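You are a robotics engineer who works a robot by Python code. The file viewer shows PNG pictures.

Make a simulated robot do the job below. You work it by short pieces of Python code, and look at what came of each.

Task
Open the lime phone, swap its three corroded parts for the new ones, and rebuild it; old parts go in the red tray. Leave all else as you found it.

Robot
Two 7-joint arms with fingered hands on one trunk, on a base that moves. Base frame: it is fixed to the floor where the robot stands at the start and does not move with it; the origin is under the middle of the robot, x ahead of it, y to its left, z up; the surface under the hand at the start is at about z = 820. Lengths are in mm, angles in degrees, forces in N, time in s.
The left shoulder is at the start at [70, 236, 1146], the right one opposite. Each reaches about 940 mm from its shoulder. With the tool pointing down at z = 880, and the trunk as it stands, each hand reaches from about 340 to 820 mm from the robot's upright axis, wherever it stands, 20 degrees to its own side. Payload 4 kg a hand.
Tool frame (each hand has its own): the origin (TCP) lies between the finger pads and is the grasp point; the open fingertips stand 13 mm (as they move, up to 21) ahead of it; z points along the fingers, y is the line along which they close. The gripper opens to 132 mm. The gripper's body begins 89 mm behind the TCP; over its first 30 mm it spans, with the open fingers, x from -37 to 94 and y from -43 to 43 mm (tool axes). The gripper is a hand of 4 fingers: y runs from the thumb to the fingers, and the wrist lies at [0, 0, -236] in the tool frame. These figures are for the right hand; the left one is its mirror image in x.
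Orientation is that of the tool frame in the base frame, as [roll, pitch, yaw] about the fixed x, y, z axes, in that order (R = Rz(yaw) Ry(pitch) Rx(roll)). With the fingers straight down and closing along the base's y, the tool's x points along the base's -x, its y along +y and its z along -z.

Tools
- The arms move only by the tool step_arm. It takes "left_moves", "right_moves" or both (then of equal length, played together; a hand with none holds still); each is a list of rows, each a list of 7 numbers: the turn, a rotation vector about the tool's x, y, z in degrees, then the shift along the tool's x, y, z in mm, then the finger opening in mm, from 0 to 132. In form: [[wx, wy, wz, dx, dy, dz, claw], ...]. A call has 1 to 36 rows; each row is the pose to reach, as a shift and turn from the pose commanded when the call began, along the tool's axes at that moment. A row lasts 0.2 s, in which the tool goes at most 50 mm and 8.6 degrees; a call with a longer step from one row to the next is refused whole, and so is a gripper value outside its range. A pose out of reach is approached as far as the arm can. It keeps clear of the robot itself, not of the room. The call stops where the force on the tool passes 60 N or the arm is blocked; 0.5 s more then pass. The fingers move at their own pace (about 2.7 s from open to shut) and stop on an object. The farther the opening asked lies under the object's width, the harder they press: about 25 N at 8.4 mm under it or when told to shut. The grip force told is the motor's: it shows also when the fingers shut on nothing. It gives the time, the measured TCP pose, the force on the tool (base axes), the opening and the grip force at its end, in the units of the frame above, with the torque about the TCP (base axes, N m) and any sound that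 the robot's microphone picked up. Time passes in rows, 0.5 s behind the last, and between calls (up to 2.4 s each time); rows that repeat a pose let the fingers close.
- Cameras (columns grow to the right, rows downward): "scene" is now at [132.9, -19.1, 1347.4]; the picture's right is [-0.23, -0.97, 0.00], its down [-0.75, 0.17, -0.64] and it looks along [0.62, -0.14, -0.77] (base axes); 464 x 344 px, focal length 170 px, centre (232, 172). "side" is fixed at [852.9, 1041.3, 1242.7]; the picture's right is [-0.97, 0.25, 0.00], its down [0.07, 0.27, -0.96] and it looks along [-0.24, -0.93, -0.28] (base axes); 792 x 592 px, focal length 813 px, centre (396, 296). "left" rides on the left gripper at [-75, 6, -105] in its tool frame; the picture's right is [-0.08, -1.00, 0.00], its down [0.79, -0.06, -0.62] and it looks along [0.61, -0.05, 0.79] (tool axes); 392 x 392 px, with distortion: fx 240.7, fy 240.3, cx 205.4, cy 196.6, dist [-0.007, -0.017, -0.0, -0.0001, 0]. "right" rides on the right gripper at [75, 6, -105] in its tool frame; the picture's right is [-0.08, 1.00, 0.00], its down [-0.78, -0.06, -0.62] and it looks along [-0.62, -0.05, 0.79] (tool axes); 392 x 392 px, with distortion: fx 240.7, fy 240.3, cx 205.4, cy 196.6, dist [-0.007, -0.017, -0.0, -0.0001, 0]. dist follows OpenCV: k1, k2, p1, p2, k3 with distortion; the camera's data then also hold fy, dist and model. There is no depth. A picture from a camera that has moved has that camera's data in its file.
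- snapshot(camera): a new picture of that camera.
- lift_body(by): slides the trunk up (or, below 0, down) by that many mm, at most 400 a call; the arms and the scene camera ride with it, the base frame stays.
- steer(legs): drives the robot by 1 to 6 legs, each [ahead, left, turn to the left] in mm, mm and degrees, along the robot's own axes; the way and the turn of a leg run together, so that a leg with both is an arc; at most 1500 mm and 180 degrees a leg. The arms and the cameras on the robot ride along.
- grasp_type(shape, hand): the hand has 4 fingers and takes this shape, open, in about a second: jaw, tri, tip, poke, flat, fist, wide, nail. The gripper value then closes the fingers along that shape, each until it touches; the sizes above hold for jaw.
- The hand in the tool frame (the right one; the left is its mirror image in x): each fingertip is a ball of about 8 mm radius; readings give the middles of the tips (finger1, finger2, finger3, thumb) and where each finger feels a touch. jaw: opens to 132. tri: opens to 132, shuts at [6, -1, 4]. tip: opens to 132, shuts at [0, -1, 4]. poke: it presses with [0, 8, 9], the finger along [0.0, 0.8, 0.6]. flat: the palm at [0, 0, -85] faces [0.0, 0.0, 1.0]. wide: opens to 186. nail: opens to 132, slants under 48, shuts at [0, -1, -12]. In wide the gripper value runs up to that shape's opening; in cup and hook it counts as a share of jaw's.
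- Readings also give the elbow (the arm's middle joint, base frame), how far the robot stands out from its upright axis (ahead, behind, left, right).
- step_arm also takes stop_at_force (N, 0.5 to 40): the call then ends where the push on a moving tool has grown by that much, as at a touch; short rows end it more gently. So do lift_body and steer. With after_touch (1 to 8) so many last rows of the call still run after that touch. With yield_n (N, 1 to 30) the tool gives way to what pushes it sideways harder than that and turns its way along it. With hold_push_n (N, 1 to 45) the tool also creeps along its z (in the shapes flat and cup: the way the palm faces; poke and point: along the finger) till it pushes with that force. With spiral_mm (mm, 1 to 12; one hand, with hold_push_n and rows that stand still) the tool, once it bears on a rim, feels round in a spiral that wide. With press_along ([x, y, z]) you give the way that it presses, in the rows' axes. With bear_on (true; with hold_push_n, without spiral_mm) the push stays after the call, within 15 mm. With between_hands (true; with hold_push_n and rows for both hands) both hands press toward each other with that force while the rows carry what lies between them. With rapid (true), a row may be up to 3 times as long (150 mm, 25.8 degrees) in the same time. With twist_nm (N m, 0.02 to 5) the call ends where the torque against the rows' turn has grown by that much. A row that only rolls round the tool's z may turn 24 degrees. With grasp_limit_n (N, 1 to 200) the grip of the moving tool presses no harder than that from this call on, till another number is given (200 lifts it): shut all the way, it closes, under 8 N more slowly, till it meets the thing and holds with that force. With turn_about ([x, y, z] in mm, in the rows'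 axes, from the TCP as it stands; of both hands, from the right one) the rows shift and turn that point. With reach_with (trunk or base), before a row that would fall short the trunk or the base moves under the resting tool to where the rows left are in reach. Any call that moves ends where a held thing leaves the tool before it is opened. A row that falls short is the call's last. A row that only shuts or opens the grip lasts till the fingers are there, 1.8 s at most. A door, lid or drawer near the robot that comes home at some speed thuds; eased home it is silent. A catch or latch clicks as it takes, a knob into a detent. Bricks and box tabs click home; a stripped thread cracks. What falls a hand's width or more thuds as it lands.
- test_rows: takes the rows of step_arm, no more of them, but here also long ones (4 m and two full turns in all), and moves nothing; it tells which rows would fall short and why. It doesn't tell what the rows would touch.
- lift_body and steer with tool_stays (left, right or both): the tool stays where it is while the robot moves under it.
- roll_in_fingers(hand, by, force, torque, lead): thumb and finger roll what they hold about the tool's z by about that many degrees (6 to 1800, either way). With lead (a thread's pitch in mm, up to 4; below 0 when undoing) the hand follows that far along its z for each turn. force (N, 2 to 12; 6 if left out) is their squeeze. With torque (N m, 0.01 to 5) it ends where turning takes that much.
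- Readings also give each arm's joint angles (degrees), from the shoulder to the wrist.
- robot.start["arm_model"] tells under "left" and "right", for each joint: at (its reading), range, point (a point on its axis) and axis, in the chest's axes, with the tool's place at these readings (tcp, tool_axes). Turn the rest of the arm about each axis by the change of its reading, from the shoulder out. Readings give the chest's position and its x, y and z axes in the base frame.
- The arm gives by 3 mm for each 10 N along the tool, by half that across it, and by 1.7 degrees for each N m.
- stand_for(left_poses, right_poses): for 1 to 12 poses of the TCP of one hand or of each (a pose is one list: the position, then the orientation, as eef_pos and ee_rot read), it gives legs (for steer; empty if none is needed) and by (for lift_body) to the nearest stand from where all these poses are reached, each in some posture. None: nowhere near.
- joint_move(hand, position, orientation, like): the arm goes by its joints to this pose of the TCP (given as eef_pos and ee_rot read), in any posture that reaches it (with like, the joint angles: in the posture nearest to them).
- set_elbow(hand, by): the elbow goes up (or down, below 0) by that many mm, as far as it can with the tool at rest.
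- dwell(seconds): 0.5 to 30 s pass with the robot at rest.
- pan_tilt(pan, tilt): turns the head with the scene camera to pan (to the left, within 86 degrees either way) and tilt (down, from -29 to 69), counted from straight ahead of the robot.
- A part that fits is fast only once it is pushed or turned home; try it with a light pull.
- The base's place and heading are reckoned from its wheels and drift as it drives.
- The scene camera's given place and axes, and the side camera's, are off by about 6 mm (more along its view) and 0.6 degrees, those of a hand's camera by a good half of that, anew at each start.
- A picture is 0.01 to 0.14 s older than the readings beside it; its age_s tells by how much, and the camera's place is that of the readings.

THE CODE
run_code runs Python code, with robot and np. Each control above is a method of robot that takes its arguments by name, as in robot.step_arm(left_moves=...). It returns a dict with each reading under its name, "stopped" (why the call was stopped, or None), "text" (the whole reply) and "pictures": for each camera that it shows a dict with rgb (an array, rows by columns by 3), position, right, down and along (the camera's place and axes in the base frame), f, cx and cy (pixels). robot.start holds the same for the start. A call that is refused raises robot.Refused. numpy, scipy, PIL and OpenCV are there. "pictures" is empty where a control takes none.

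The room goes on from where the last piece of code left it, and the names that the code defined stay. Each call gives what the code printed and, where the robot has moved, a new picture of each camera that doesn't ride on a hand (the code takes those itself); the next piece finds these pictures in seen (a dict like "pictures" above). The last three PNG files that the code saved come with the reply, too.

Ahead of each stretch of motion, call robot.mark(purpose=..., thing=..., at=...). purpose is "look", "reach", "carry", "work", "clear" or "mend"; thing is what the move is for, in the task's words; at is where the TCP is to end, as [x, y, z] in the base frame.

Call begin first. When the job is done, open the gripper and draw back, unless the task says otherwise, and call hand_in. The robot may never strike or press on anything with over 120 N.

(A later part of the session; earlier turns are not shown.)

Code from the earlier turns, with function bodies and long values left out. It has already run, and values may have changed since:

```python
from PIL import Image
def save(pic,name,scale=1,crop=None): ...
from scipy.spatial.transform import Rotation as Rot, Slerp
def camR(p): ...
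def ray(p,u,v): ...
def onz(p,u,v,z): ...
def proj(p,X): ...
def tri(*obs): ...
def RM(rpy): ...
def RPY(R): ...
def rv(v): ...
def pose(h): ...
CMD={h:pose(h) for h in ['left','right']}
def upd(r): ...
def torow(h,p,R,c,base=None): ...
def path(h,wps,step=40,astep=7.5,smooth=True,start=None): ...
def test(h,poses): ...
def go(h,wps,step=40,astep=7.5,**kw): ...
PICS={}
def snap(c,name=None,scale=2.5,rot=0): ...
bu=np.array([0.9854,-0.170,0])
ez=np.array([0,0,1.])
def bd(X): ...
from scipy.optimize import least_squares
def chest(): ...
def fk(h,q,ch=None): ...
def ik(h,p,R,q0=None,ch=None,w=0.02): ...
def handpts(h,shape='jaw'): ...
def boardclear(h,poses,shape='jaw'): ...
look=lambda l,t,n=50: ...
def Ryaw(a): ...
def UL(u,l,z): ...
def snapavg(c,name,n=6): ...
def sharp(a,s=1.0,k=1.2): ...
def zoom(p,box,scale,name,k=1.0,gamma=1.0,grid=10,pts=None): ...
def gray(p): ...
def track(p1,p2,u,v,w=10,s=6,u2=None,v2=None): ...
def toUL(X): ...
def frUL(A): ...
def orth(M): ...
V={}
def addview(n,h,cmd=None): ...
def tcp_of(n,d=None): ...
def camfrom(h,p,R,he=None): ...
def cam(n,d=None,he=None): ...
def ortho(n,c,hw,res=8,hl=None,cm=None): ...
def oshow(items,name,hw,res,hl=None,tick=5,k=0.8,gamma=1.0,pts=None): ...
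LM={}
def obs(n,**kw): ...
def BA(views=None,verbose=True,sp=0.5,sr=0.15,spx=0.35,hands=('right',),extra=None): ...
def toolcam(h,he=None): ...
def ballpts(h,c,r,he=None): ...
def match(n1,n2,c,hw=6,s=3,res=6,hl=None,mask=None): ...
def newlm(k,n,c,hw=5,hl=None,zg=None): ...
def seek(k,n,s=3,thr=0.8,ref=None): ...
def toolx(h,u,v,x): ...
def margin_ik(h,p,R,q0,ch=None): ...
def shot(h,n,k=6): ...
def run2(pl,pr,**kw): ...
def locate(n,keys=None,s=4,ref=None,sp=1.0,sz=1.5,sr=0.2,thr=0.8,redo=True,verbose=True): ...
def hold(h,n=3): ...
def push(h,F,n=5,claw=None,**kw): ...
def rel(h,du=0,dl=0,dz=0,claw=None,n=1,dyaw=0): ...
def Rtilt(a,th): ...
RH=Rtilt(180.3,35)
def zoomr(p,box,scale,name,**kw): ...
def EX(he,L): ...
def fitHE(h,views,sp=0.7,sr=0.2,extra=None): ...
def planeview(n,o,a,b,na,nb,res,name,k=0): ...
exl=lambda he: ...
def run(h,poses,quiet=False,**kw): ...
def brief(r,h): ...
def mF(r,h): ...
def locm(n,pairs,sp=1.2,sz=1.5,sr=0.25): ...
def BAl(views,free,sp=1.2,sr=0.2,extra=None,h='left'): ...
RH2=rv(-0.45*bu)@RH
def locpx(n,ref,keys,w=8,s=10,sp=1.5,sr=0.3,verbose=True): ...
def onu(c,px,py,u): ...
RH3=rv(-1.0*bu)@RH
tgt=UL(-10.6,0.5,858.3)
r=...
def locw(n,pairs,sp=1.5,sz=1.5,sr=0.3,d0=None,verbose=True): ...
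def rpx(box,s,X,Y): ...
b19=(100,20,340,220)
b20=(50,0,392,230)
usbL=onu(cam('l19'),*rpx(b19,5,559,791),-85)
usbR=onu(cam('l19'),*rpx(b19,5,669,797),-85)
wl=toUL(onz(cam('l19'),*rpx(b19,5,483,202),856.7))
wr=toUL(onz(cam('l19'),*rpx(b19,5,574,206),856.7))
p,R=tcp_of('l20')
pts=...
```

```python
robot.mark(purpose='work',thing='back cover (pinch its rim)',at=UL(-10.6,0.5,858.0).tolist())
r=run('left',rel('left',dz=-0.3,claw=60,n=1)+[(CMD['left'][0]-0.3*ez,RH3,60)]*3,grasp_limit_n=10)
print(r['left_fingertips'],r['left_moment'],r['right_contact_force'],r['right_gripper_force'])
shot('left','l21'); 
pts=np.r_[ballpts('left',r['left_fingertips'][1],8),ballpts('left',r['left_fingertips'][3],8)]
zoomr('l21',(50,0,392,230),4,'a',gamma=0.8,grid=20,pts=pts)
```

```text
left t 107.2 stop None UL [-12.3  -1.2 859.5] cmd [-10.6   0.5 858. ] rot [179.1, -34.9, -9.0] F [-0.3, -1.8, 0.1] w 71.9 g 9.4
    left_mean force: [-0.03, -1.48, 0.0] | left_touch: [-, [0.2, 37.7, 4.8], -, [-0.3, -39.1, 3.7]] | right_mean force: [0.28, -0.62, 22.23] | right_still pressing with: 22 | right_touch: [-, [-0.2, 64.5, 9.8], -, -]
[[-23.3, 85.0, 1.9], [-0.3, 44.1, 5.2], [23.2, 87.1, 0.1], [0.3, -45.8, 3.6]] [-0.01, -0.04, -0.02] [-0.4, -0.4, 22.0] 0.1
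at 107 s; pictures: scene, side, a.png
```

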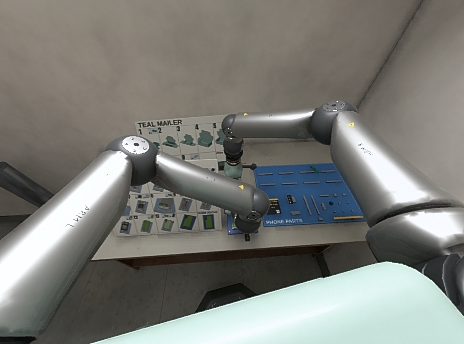

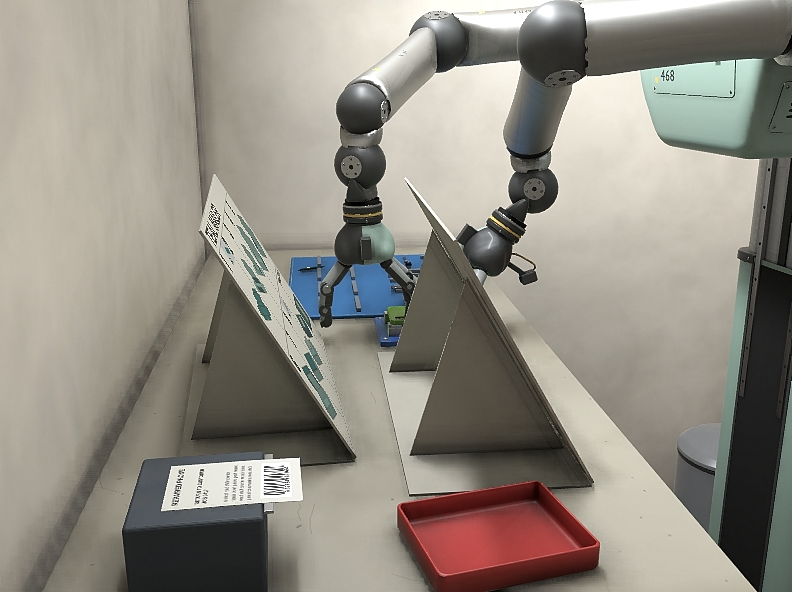

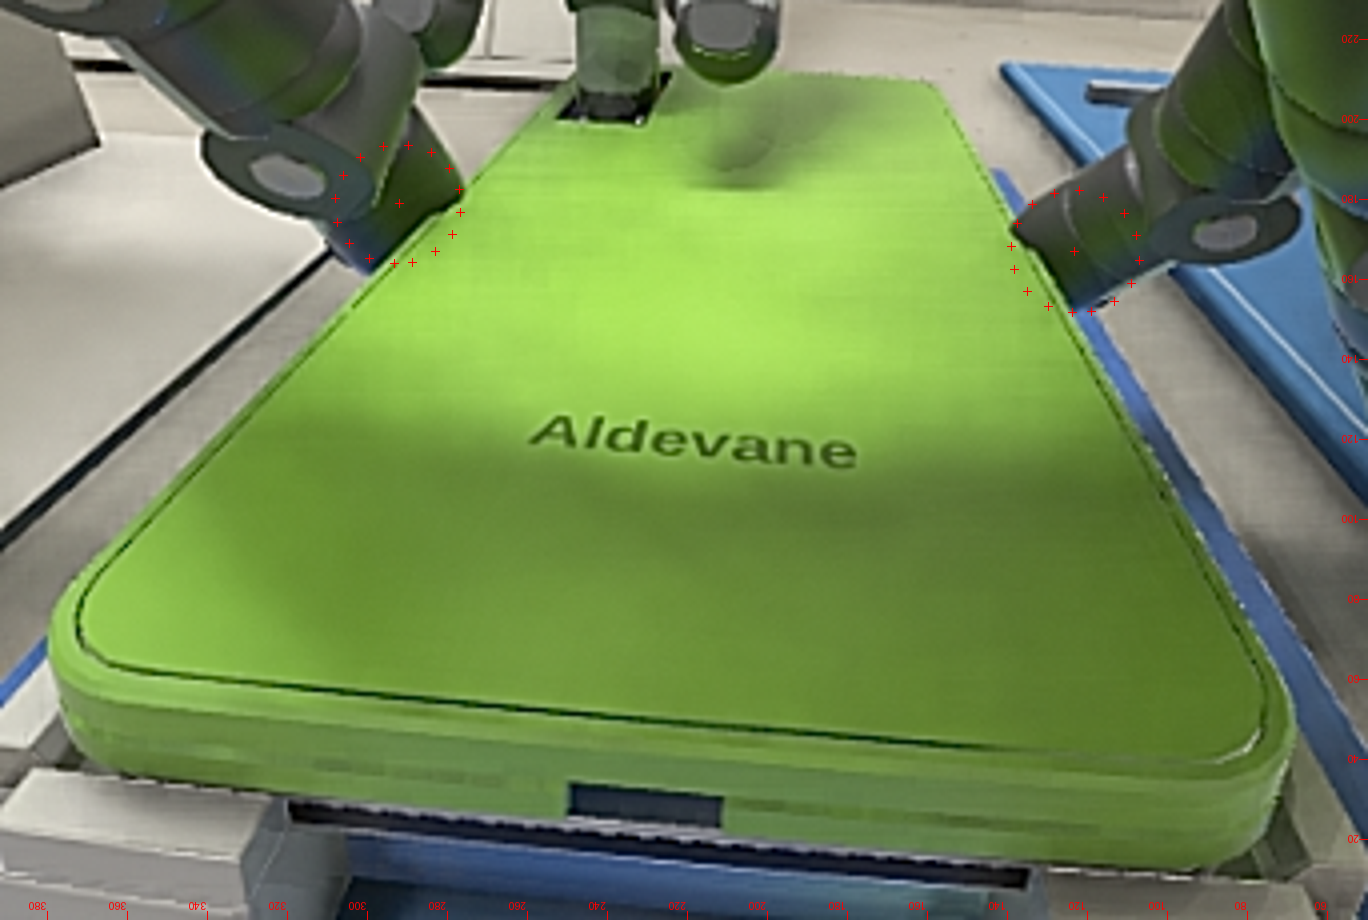

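```python
robot.mark(purpose='work',thing='back cover (pull it free)',at=UL(-10.6,0.5,862).tolist())
r=run('left',rel('left',dz=4,n=5)+[(CMD['left'][0]+4*ez,RH3,60)]*2)
print(r['left_fingertips'],r['left_moment'],r['right_contact_force'],r['right_eef_pos'])
shot('left','l22'); 
zoomr('l22',(50,0,392,230),4,'a',gamma=0.8,grid=20)
shot('right','r35'); zoom('r35',(220,0,392,220),5,'b',gamma=0.8,grid=20)
```

```text
left t 108.8 stop None UL [-14.   -0.5 863.6] cmd [-10.6   0.5 862. ] rot [179.2, -34.9, -9.0] F [0.9, -1.8, -4.1] w 71.8 g 10.0
    left_mean force: [0.15, -1.71, -5.07] | left_touch: [-, [-0.1, 37.9, 5.4], -, [-1.1, -38.8, 5.1]] | right_mean force: [0.2, -0.65, 22.05] | right_still pressing with: 22 | right_touch: [-, [0.0, 63.4, 10.2], -, -]
[[-22.8, 86.0, 1.1], [-0.2, 42.7, 4.7], [23.4, 78.4, 2.7], [0.3, -45.8, 3.6]] [0.08, 0.01, 0.04] [0.5, 0.3, 22.7] [579.8, -128.1, 861.9]
at 109 s; pictures: scene, side, a.png, b.png
```

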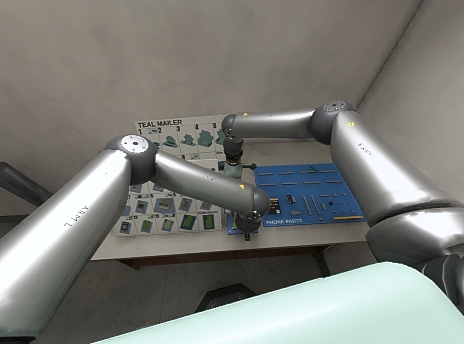

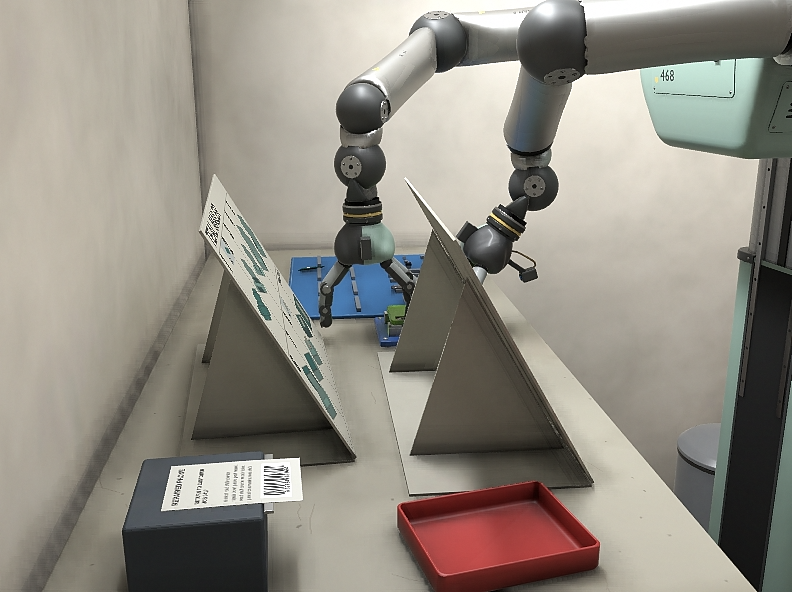

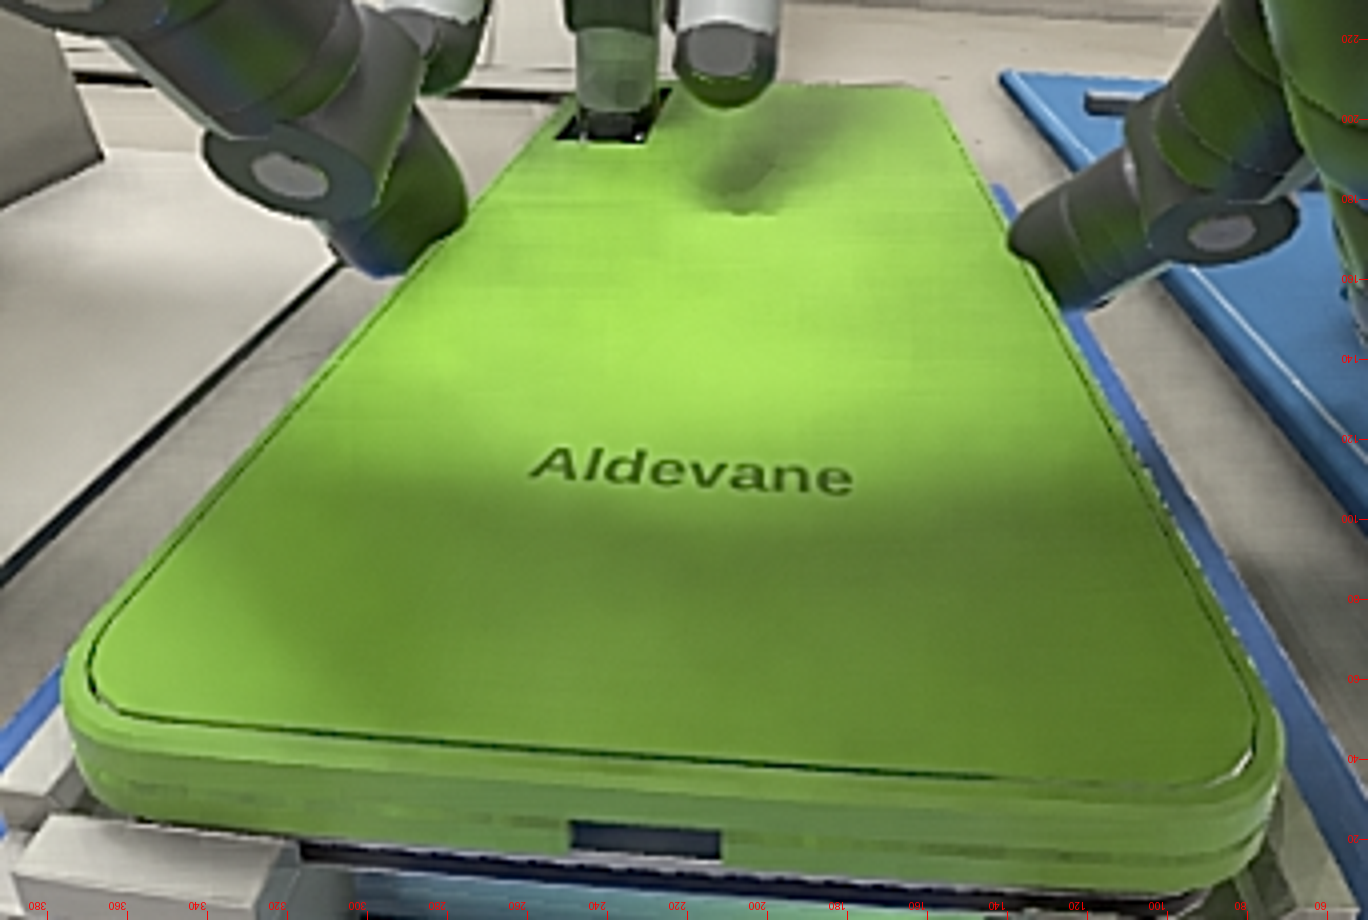

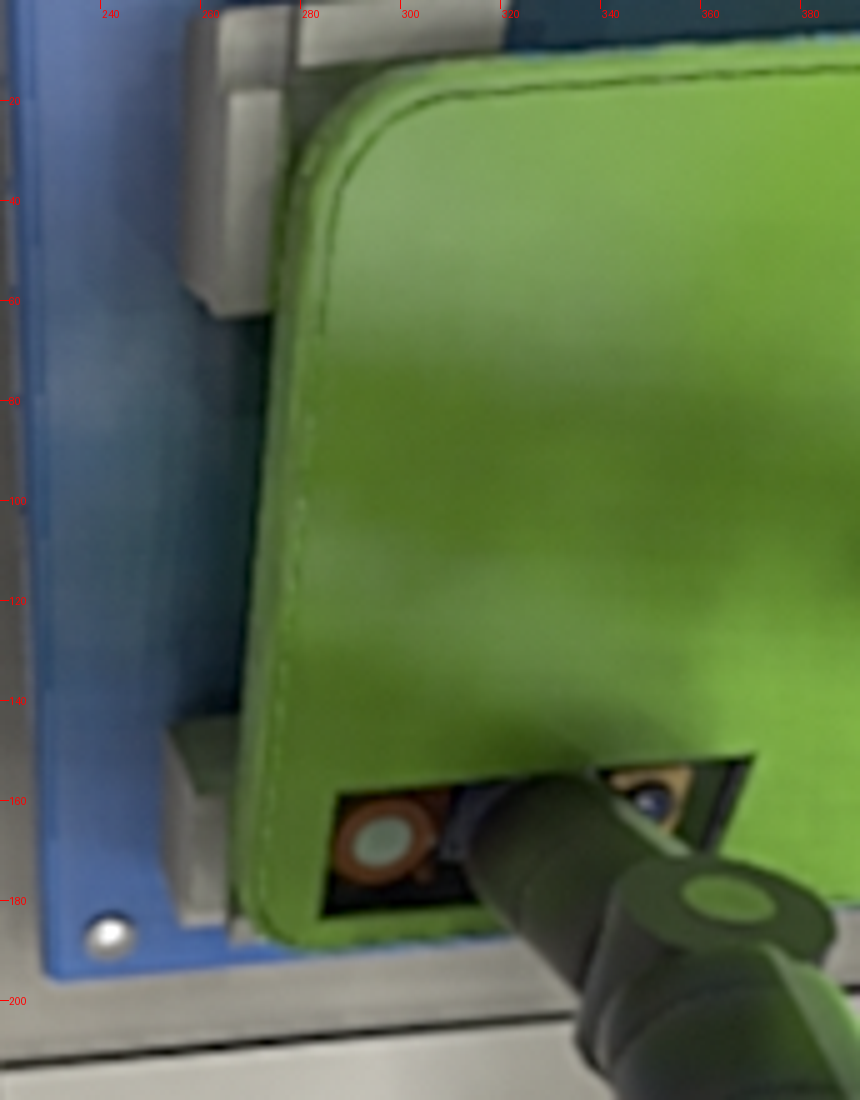

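```python
for n in V:
    try:
        c=cam(n); print(n,toUL(c['position']).round(0),end=' | ')
    except Exception as e: print(n,'?',end=' | ')
print([k for k in PICS if k not in V])
```

```text
r0 [ -35. -203. 1075.] | r1 [  -8. -133. 1014.] | r2 [  -9. -134. 1014.] | r3 [  93.  -20. 1004.] | r4 [ 121. -398. 1020.] | r5 [  68. -259. 1098.] | r6 [120.  19. 962.] | r7 [120.  18. 952.] | r8 [120.  20. 952.] | r9 [120.  20. 952.] | r10 [120.  18. 953.] | r11 [120.  18. 952.] | r12 [120.  18. 954.] | r13 [121.  19. 961.] | r14 [120.  18. 953.] | l3 [-201.   -5.  946.] | r15 [120.  18. 953.] | l4 [-138.   -6.  898.] | r16 [120.  18. 953.] | l5 [-140.   -6.  898.] | r17 [120.  18. 953.] | l6 [-133.   -3.  916.] | l7 [-132.   -4.  917.] | r18 [120.  18. 955.] | l8 [-134.   -4.  908.] | r19 [124. -33. 982.] | r20 [  62. -374.  944.] | r21 [ 103. -235.  938.] | r22 [ 102. -236.  932.] | r23 [ 102. -236.  931.] | r24 [ 102. -235.  954.] | l9 [-159.   -7.  901.] | l10 [-159.   -7.  900.] | r25 [ 92.  -8. 961.] | l11 [-159.   -6.  898.] | r26 [ 89.  -9. 959.] | l12 [-158.   -7.  899.] | r27 [ 91.  -7. 958.] | l13 [-158.   -6.  899.] | l14 [-158.   -6.  899.] | r28 [ 91.   2. 958.] | l15 [-158.   -6.  899.] | r29 [ 91.  -4. 953.] | l16 [-191.   -6.  948.] | r30 [118.  -9. 980.] | l17 [-161.   -6.  930.] | r31 [116. -40. 975.] | r32 [106. -40. 975.] | r33 [106. -41. 962.] | l18 [-161.   -6.  930.] | r34 [106. -41. 953.] | l19 [-161.   -7.  932.] | l20 [-127.   -6.  905.] | l21 [-127.   -5.  903.] | l22 [-127.   -5.  907.] | r35 [106. -41. 953.] | ['g1', 'g2', 'g3', 'l1', 'l2']
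at 109 s; pictures: none, as the robot has not moved
```

```python
ims=[]
for n in ['r0','r1','r2','r21','r24']:
    planeview(n,(-3,-38,852),(1,0,0),(0,0,1),90,10,7,'t',k=0.8); ims.append(np.asarray(Image.open('t.png')))
Image.fromarray(np.concatenate(ims,0)).save('a.png')
for g in ['g1','g2','g3','l1','l2']: print(g,PICS[g]['rgb'].shape,PICS[g]['position'])
zoom('l1',(0,0,392,392),3,'b',grid=20); zoom('l2',(0,0,392,392),3,'c',grid=20)
```

```text
g1 (392, 392, 3) [ 374.8  292.7 1055.4]
g2 (392, 392, 3) [ 345.1  181.4 1026.1]
g3 (392, 392, 3) [ 344.9   49.7 1056.8]
l1 (392, 392, 3) [ 342.8   48.9 1055.1]
l2 (392, 392, 3) [ 342.7   49.  1055.1]
at 109 s; pictures: a.png, b.png, c.png
```

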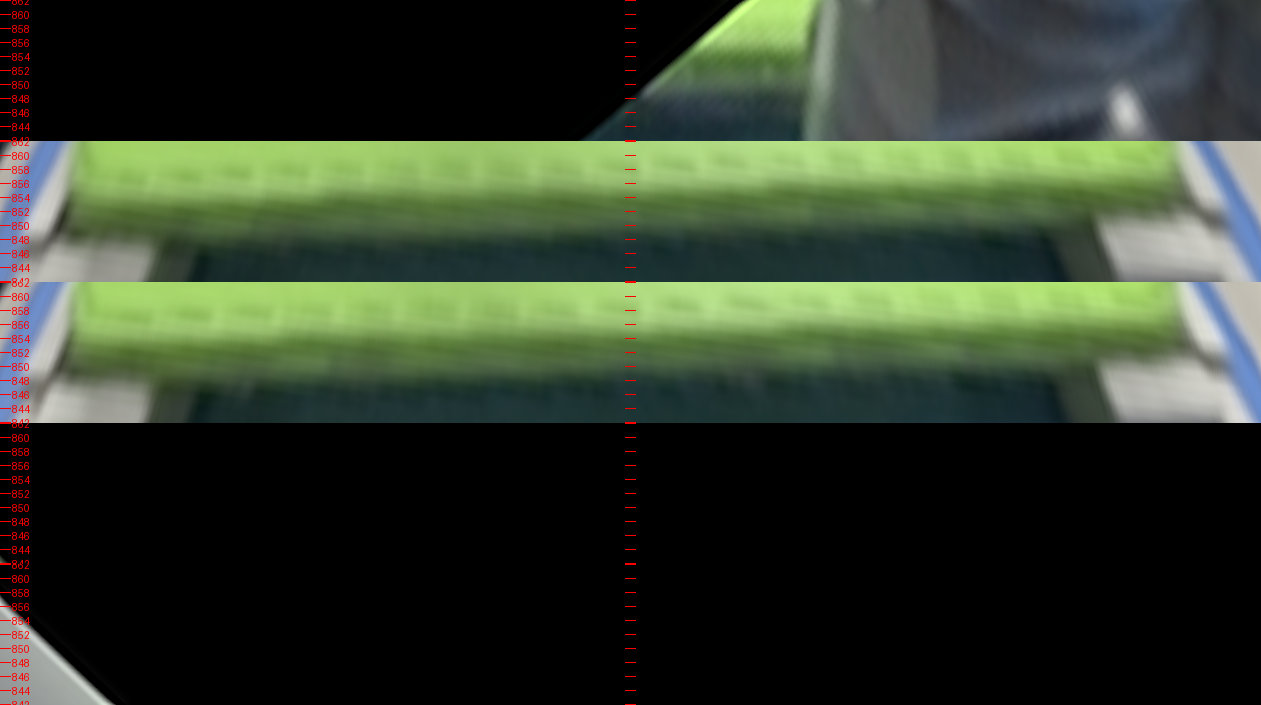

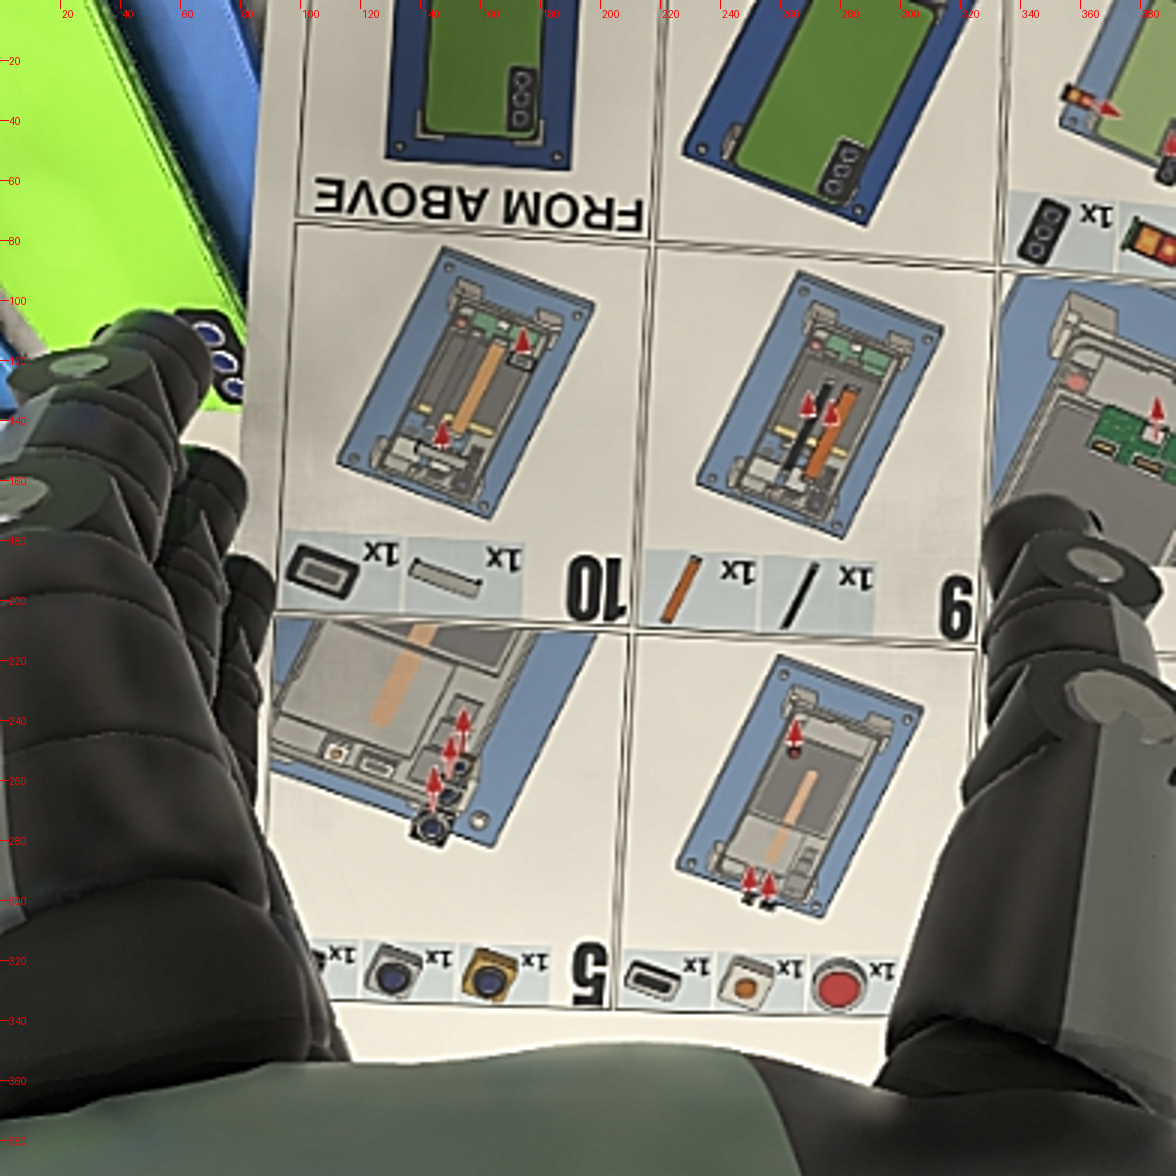

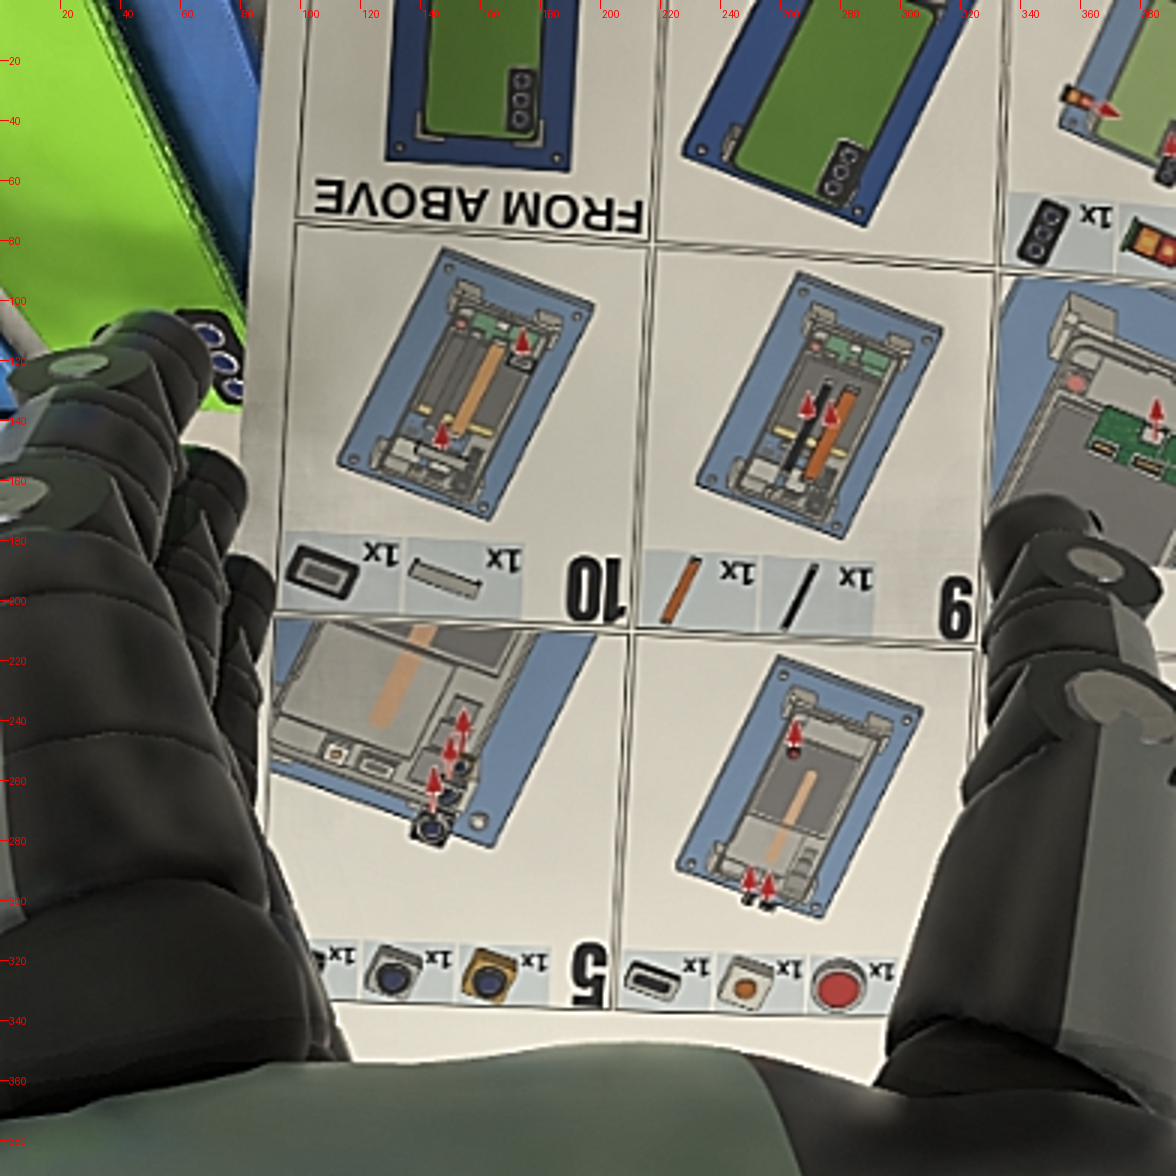

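```python
zoomr('g2',(0,0,392,392),3,'a',grid=20)
zoomr('g1',(0,0,392,392),3,'b',grid=20)
zoom('r2',(0,0,392,392),3,'c',grid=20)
```

```text
at 109 s; pictures: a.png, b.png, c.png
```

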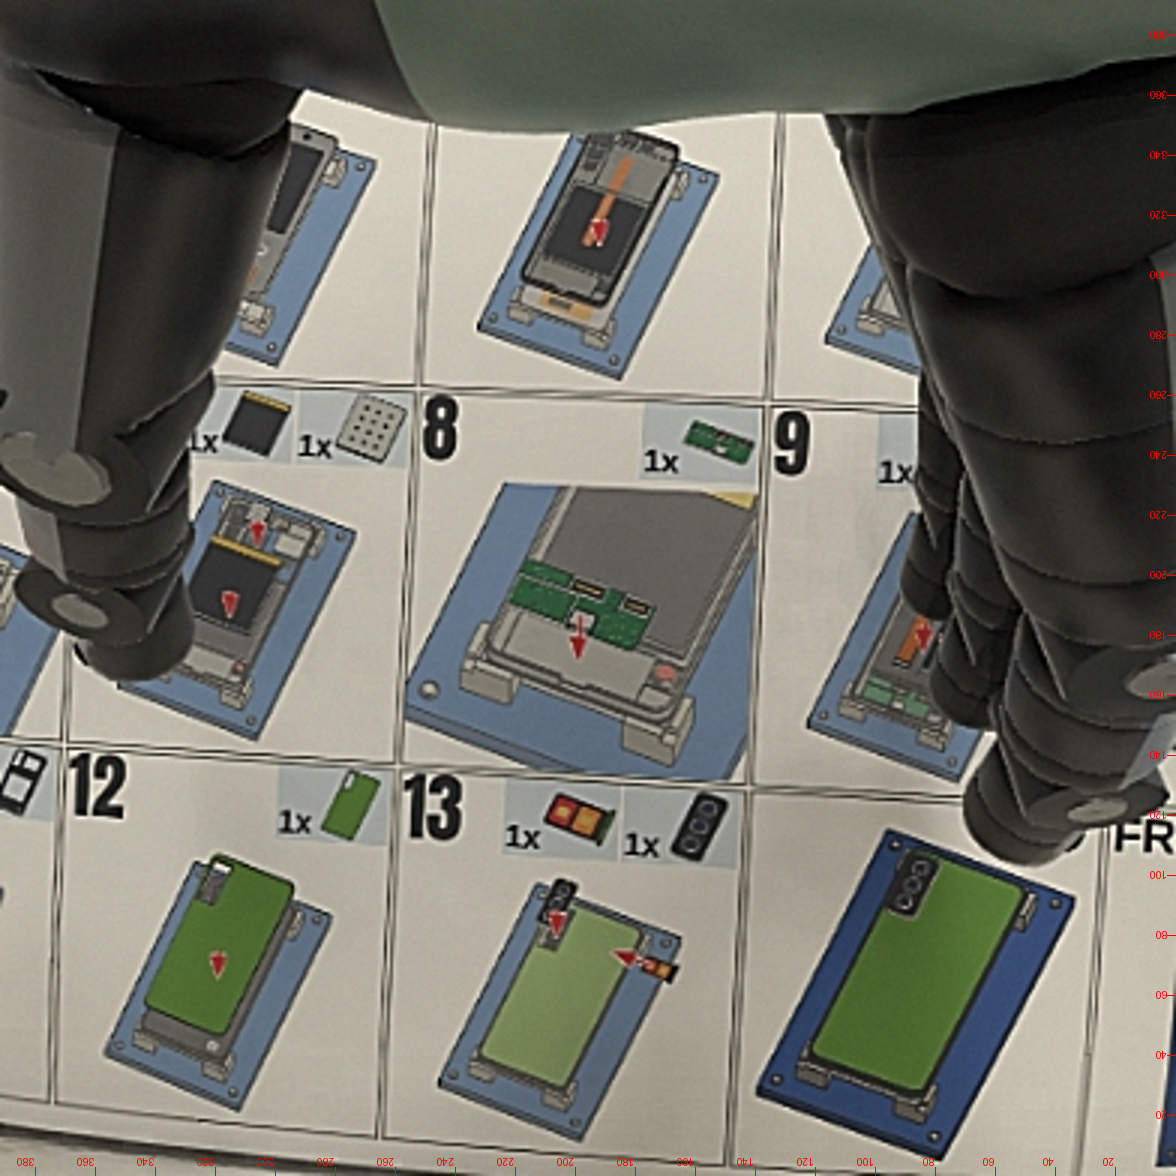

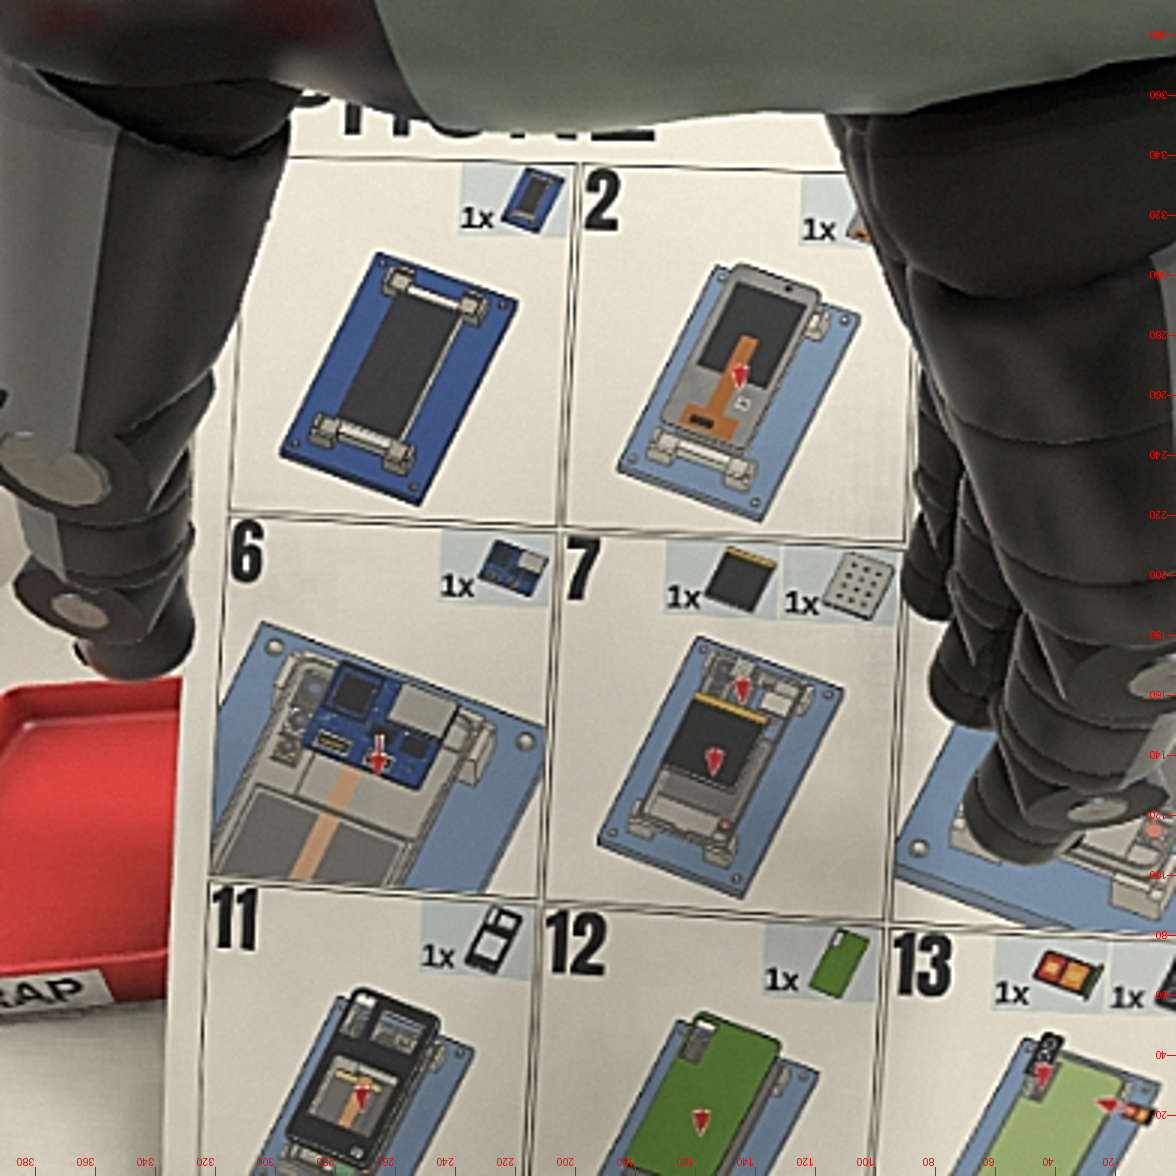

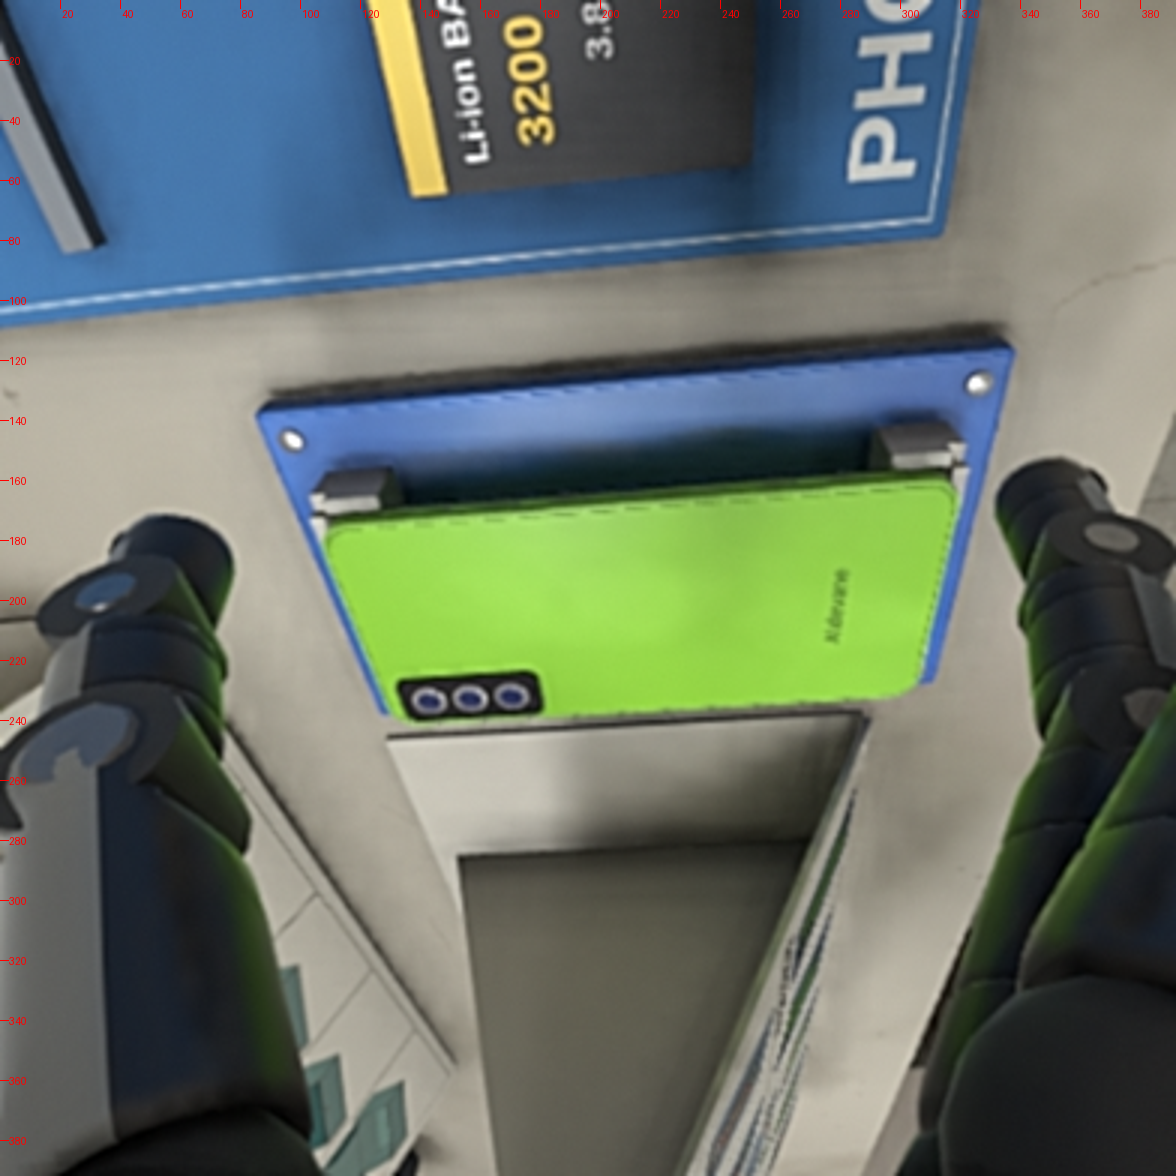

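```python
def crop(n,box,s,g=0.7,k=1.0):
    zoomr(n,box,s,'t',gamma=g,grid=0,k=k); return np.asarray(Image.open('t.png'))
A=crop('g1',(220,0,310,95),9); B=crop('g2',(265,20,360,115),9)
Image.fromarray(np.concatenate([A,B],1)).save('a.png')
A=crop('g2',(150,262,240,352),9); B=crop('g2',(155,10,250,100),9)
Image.fromarray(np.concatenate([A,B],1)).save('b.png')
A=crop('g2',(30,0,145,120),7); B=crop('g2',(140,130,260,250),7)
Image.fromarray(np.concatenate([A,B],1)).save('c.png')
```

```text
at 109 s; pictures: b.png, t.png, c.png
```

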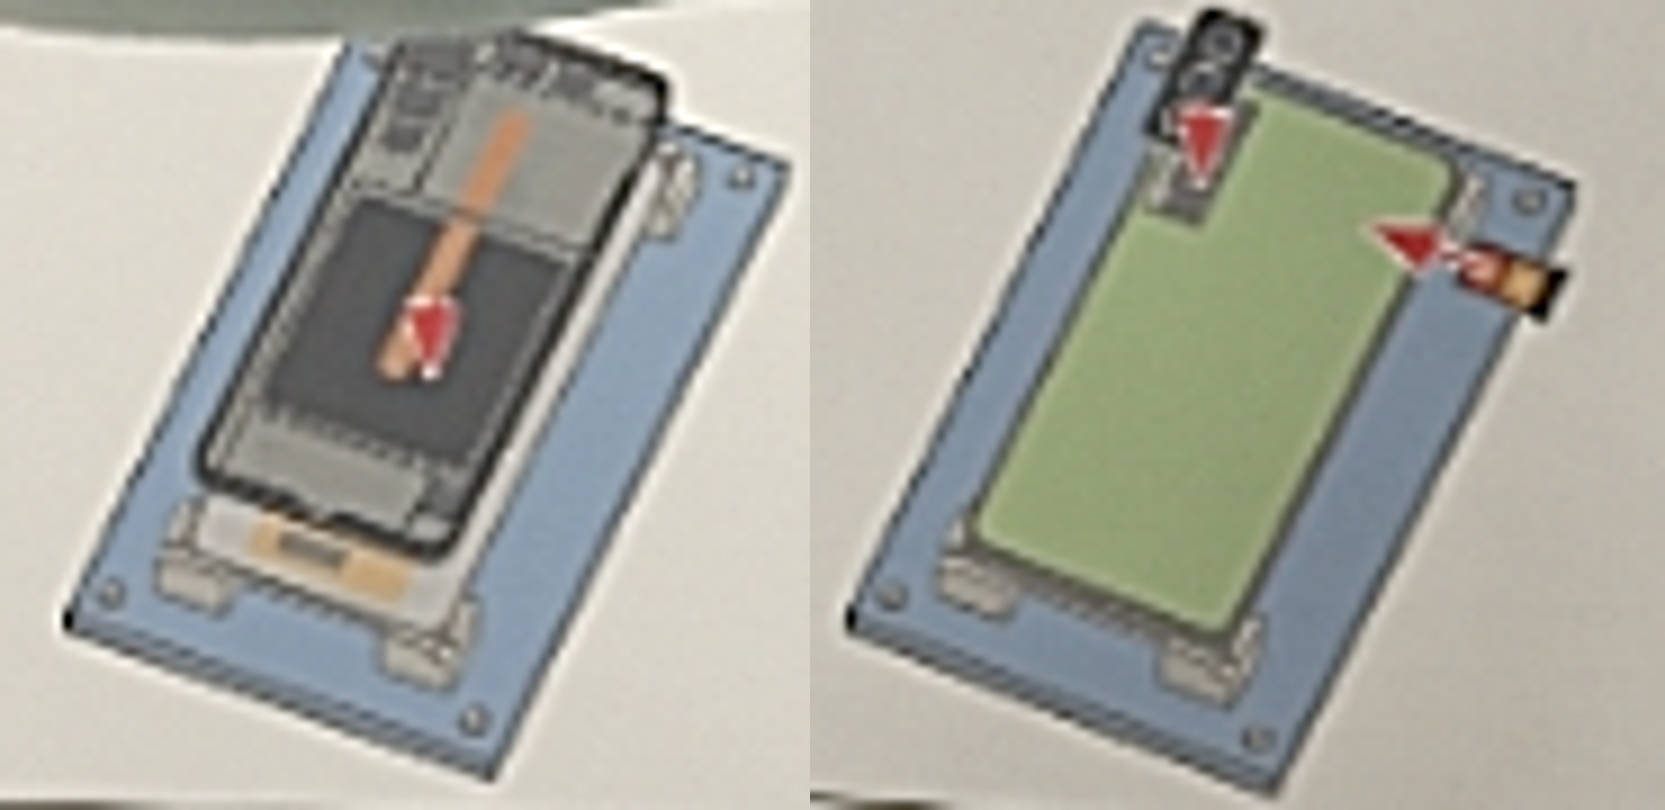

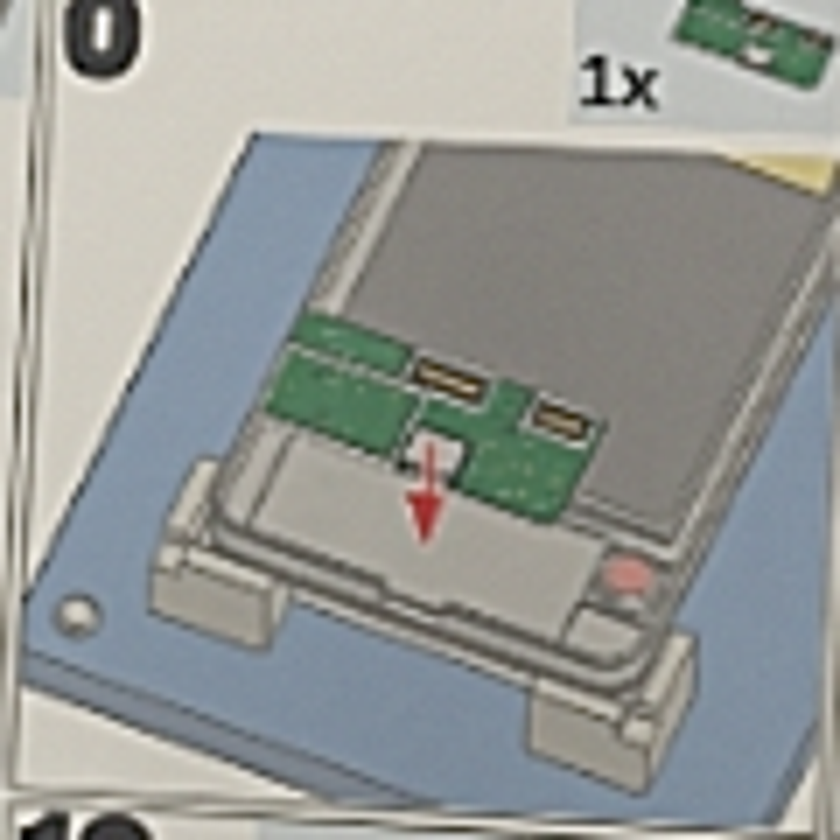

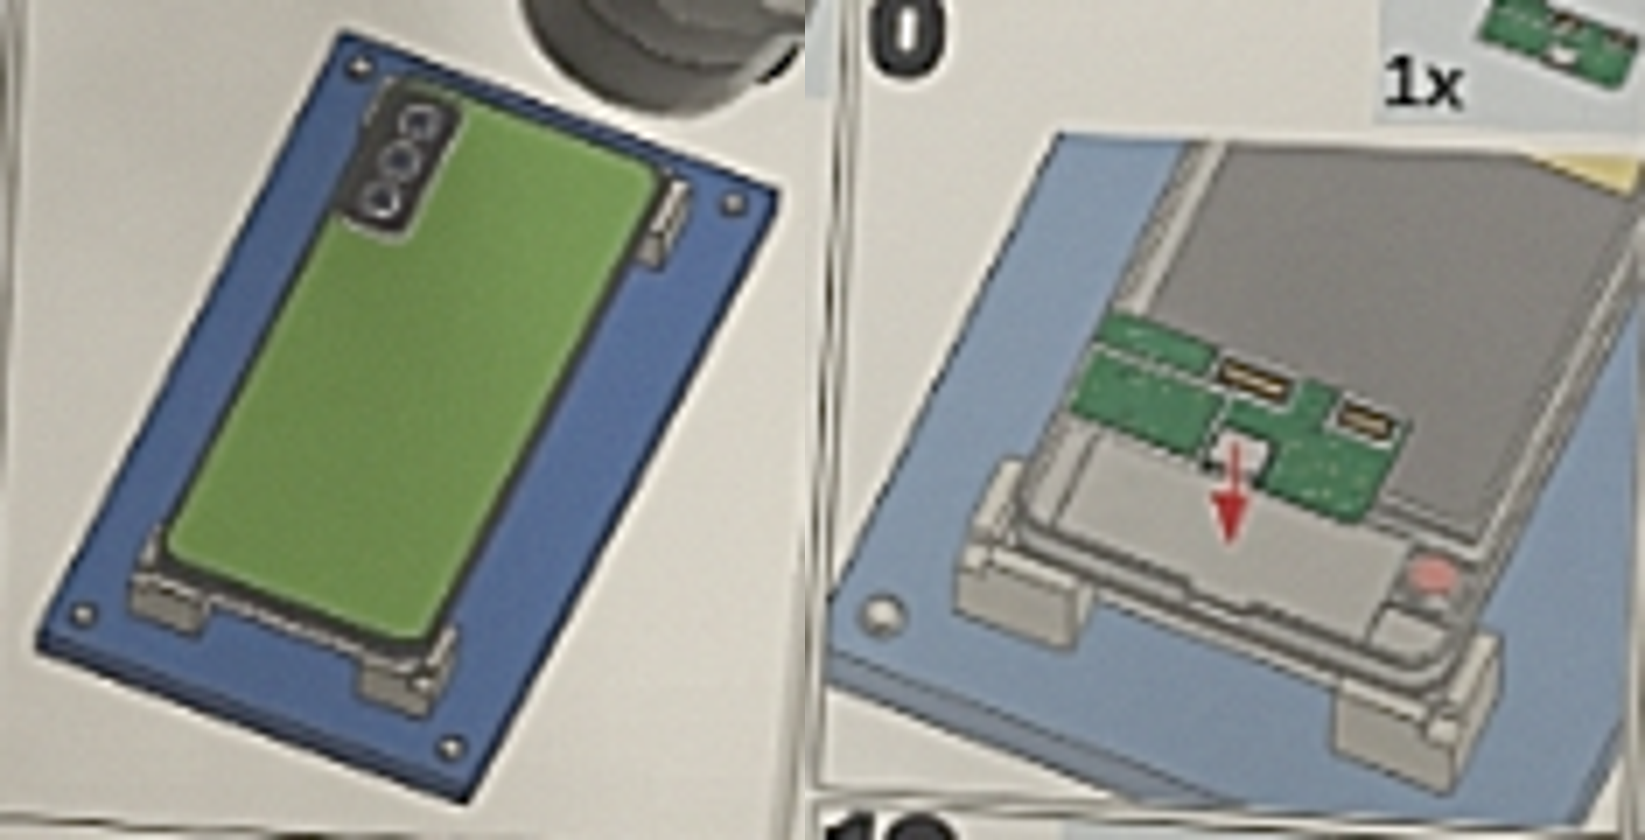

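```python
def crop(n,box,s,g=0.7,k=1.0,rot=True):
    p=PICS[n]; a=sharp(p['rgb'],1.2,k) if k else np.asarray(p['rgb'],float); a=255*(a/255)**g
    im=Image.fromarray(a.astype(np.uint8)).crop(box).resize(((box[2]-box[0])*s,(box[3]-box[1])*s),Image.BICUBIC)
    return np.asarray(im.rotate(180) if rot else im)
A=crop('g1',(220,0,310,95),9,g=0.55); B=crop('g2',(265,20,360,115),9,g=0.55)
Image.fromarray(np.concatenate([A,B],1)).save('a.png')
A=crop('l21',(55,0,255,60),7,g=0.9); B=crop('l22',(55,0,255,60),7,g=0.9)
Image.fromarray(np.concatenate([A,B],0)).save('b.png')
A=crop('l12',(30,30,392,260),4,g=0.8)
Image.fromarray(A).save('c.png')
```

```text
at 109 s; pictures: a.png, b.png, c.png
```

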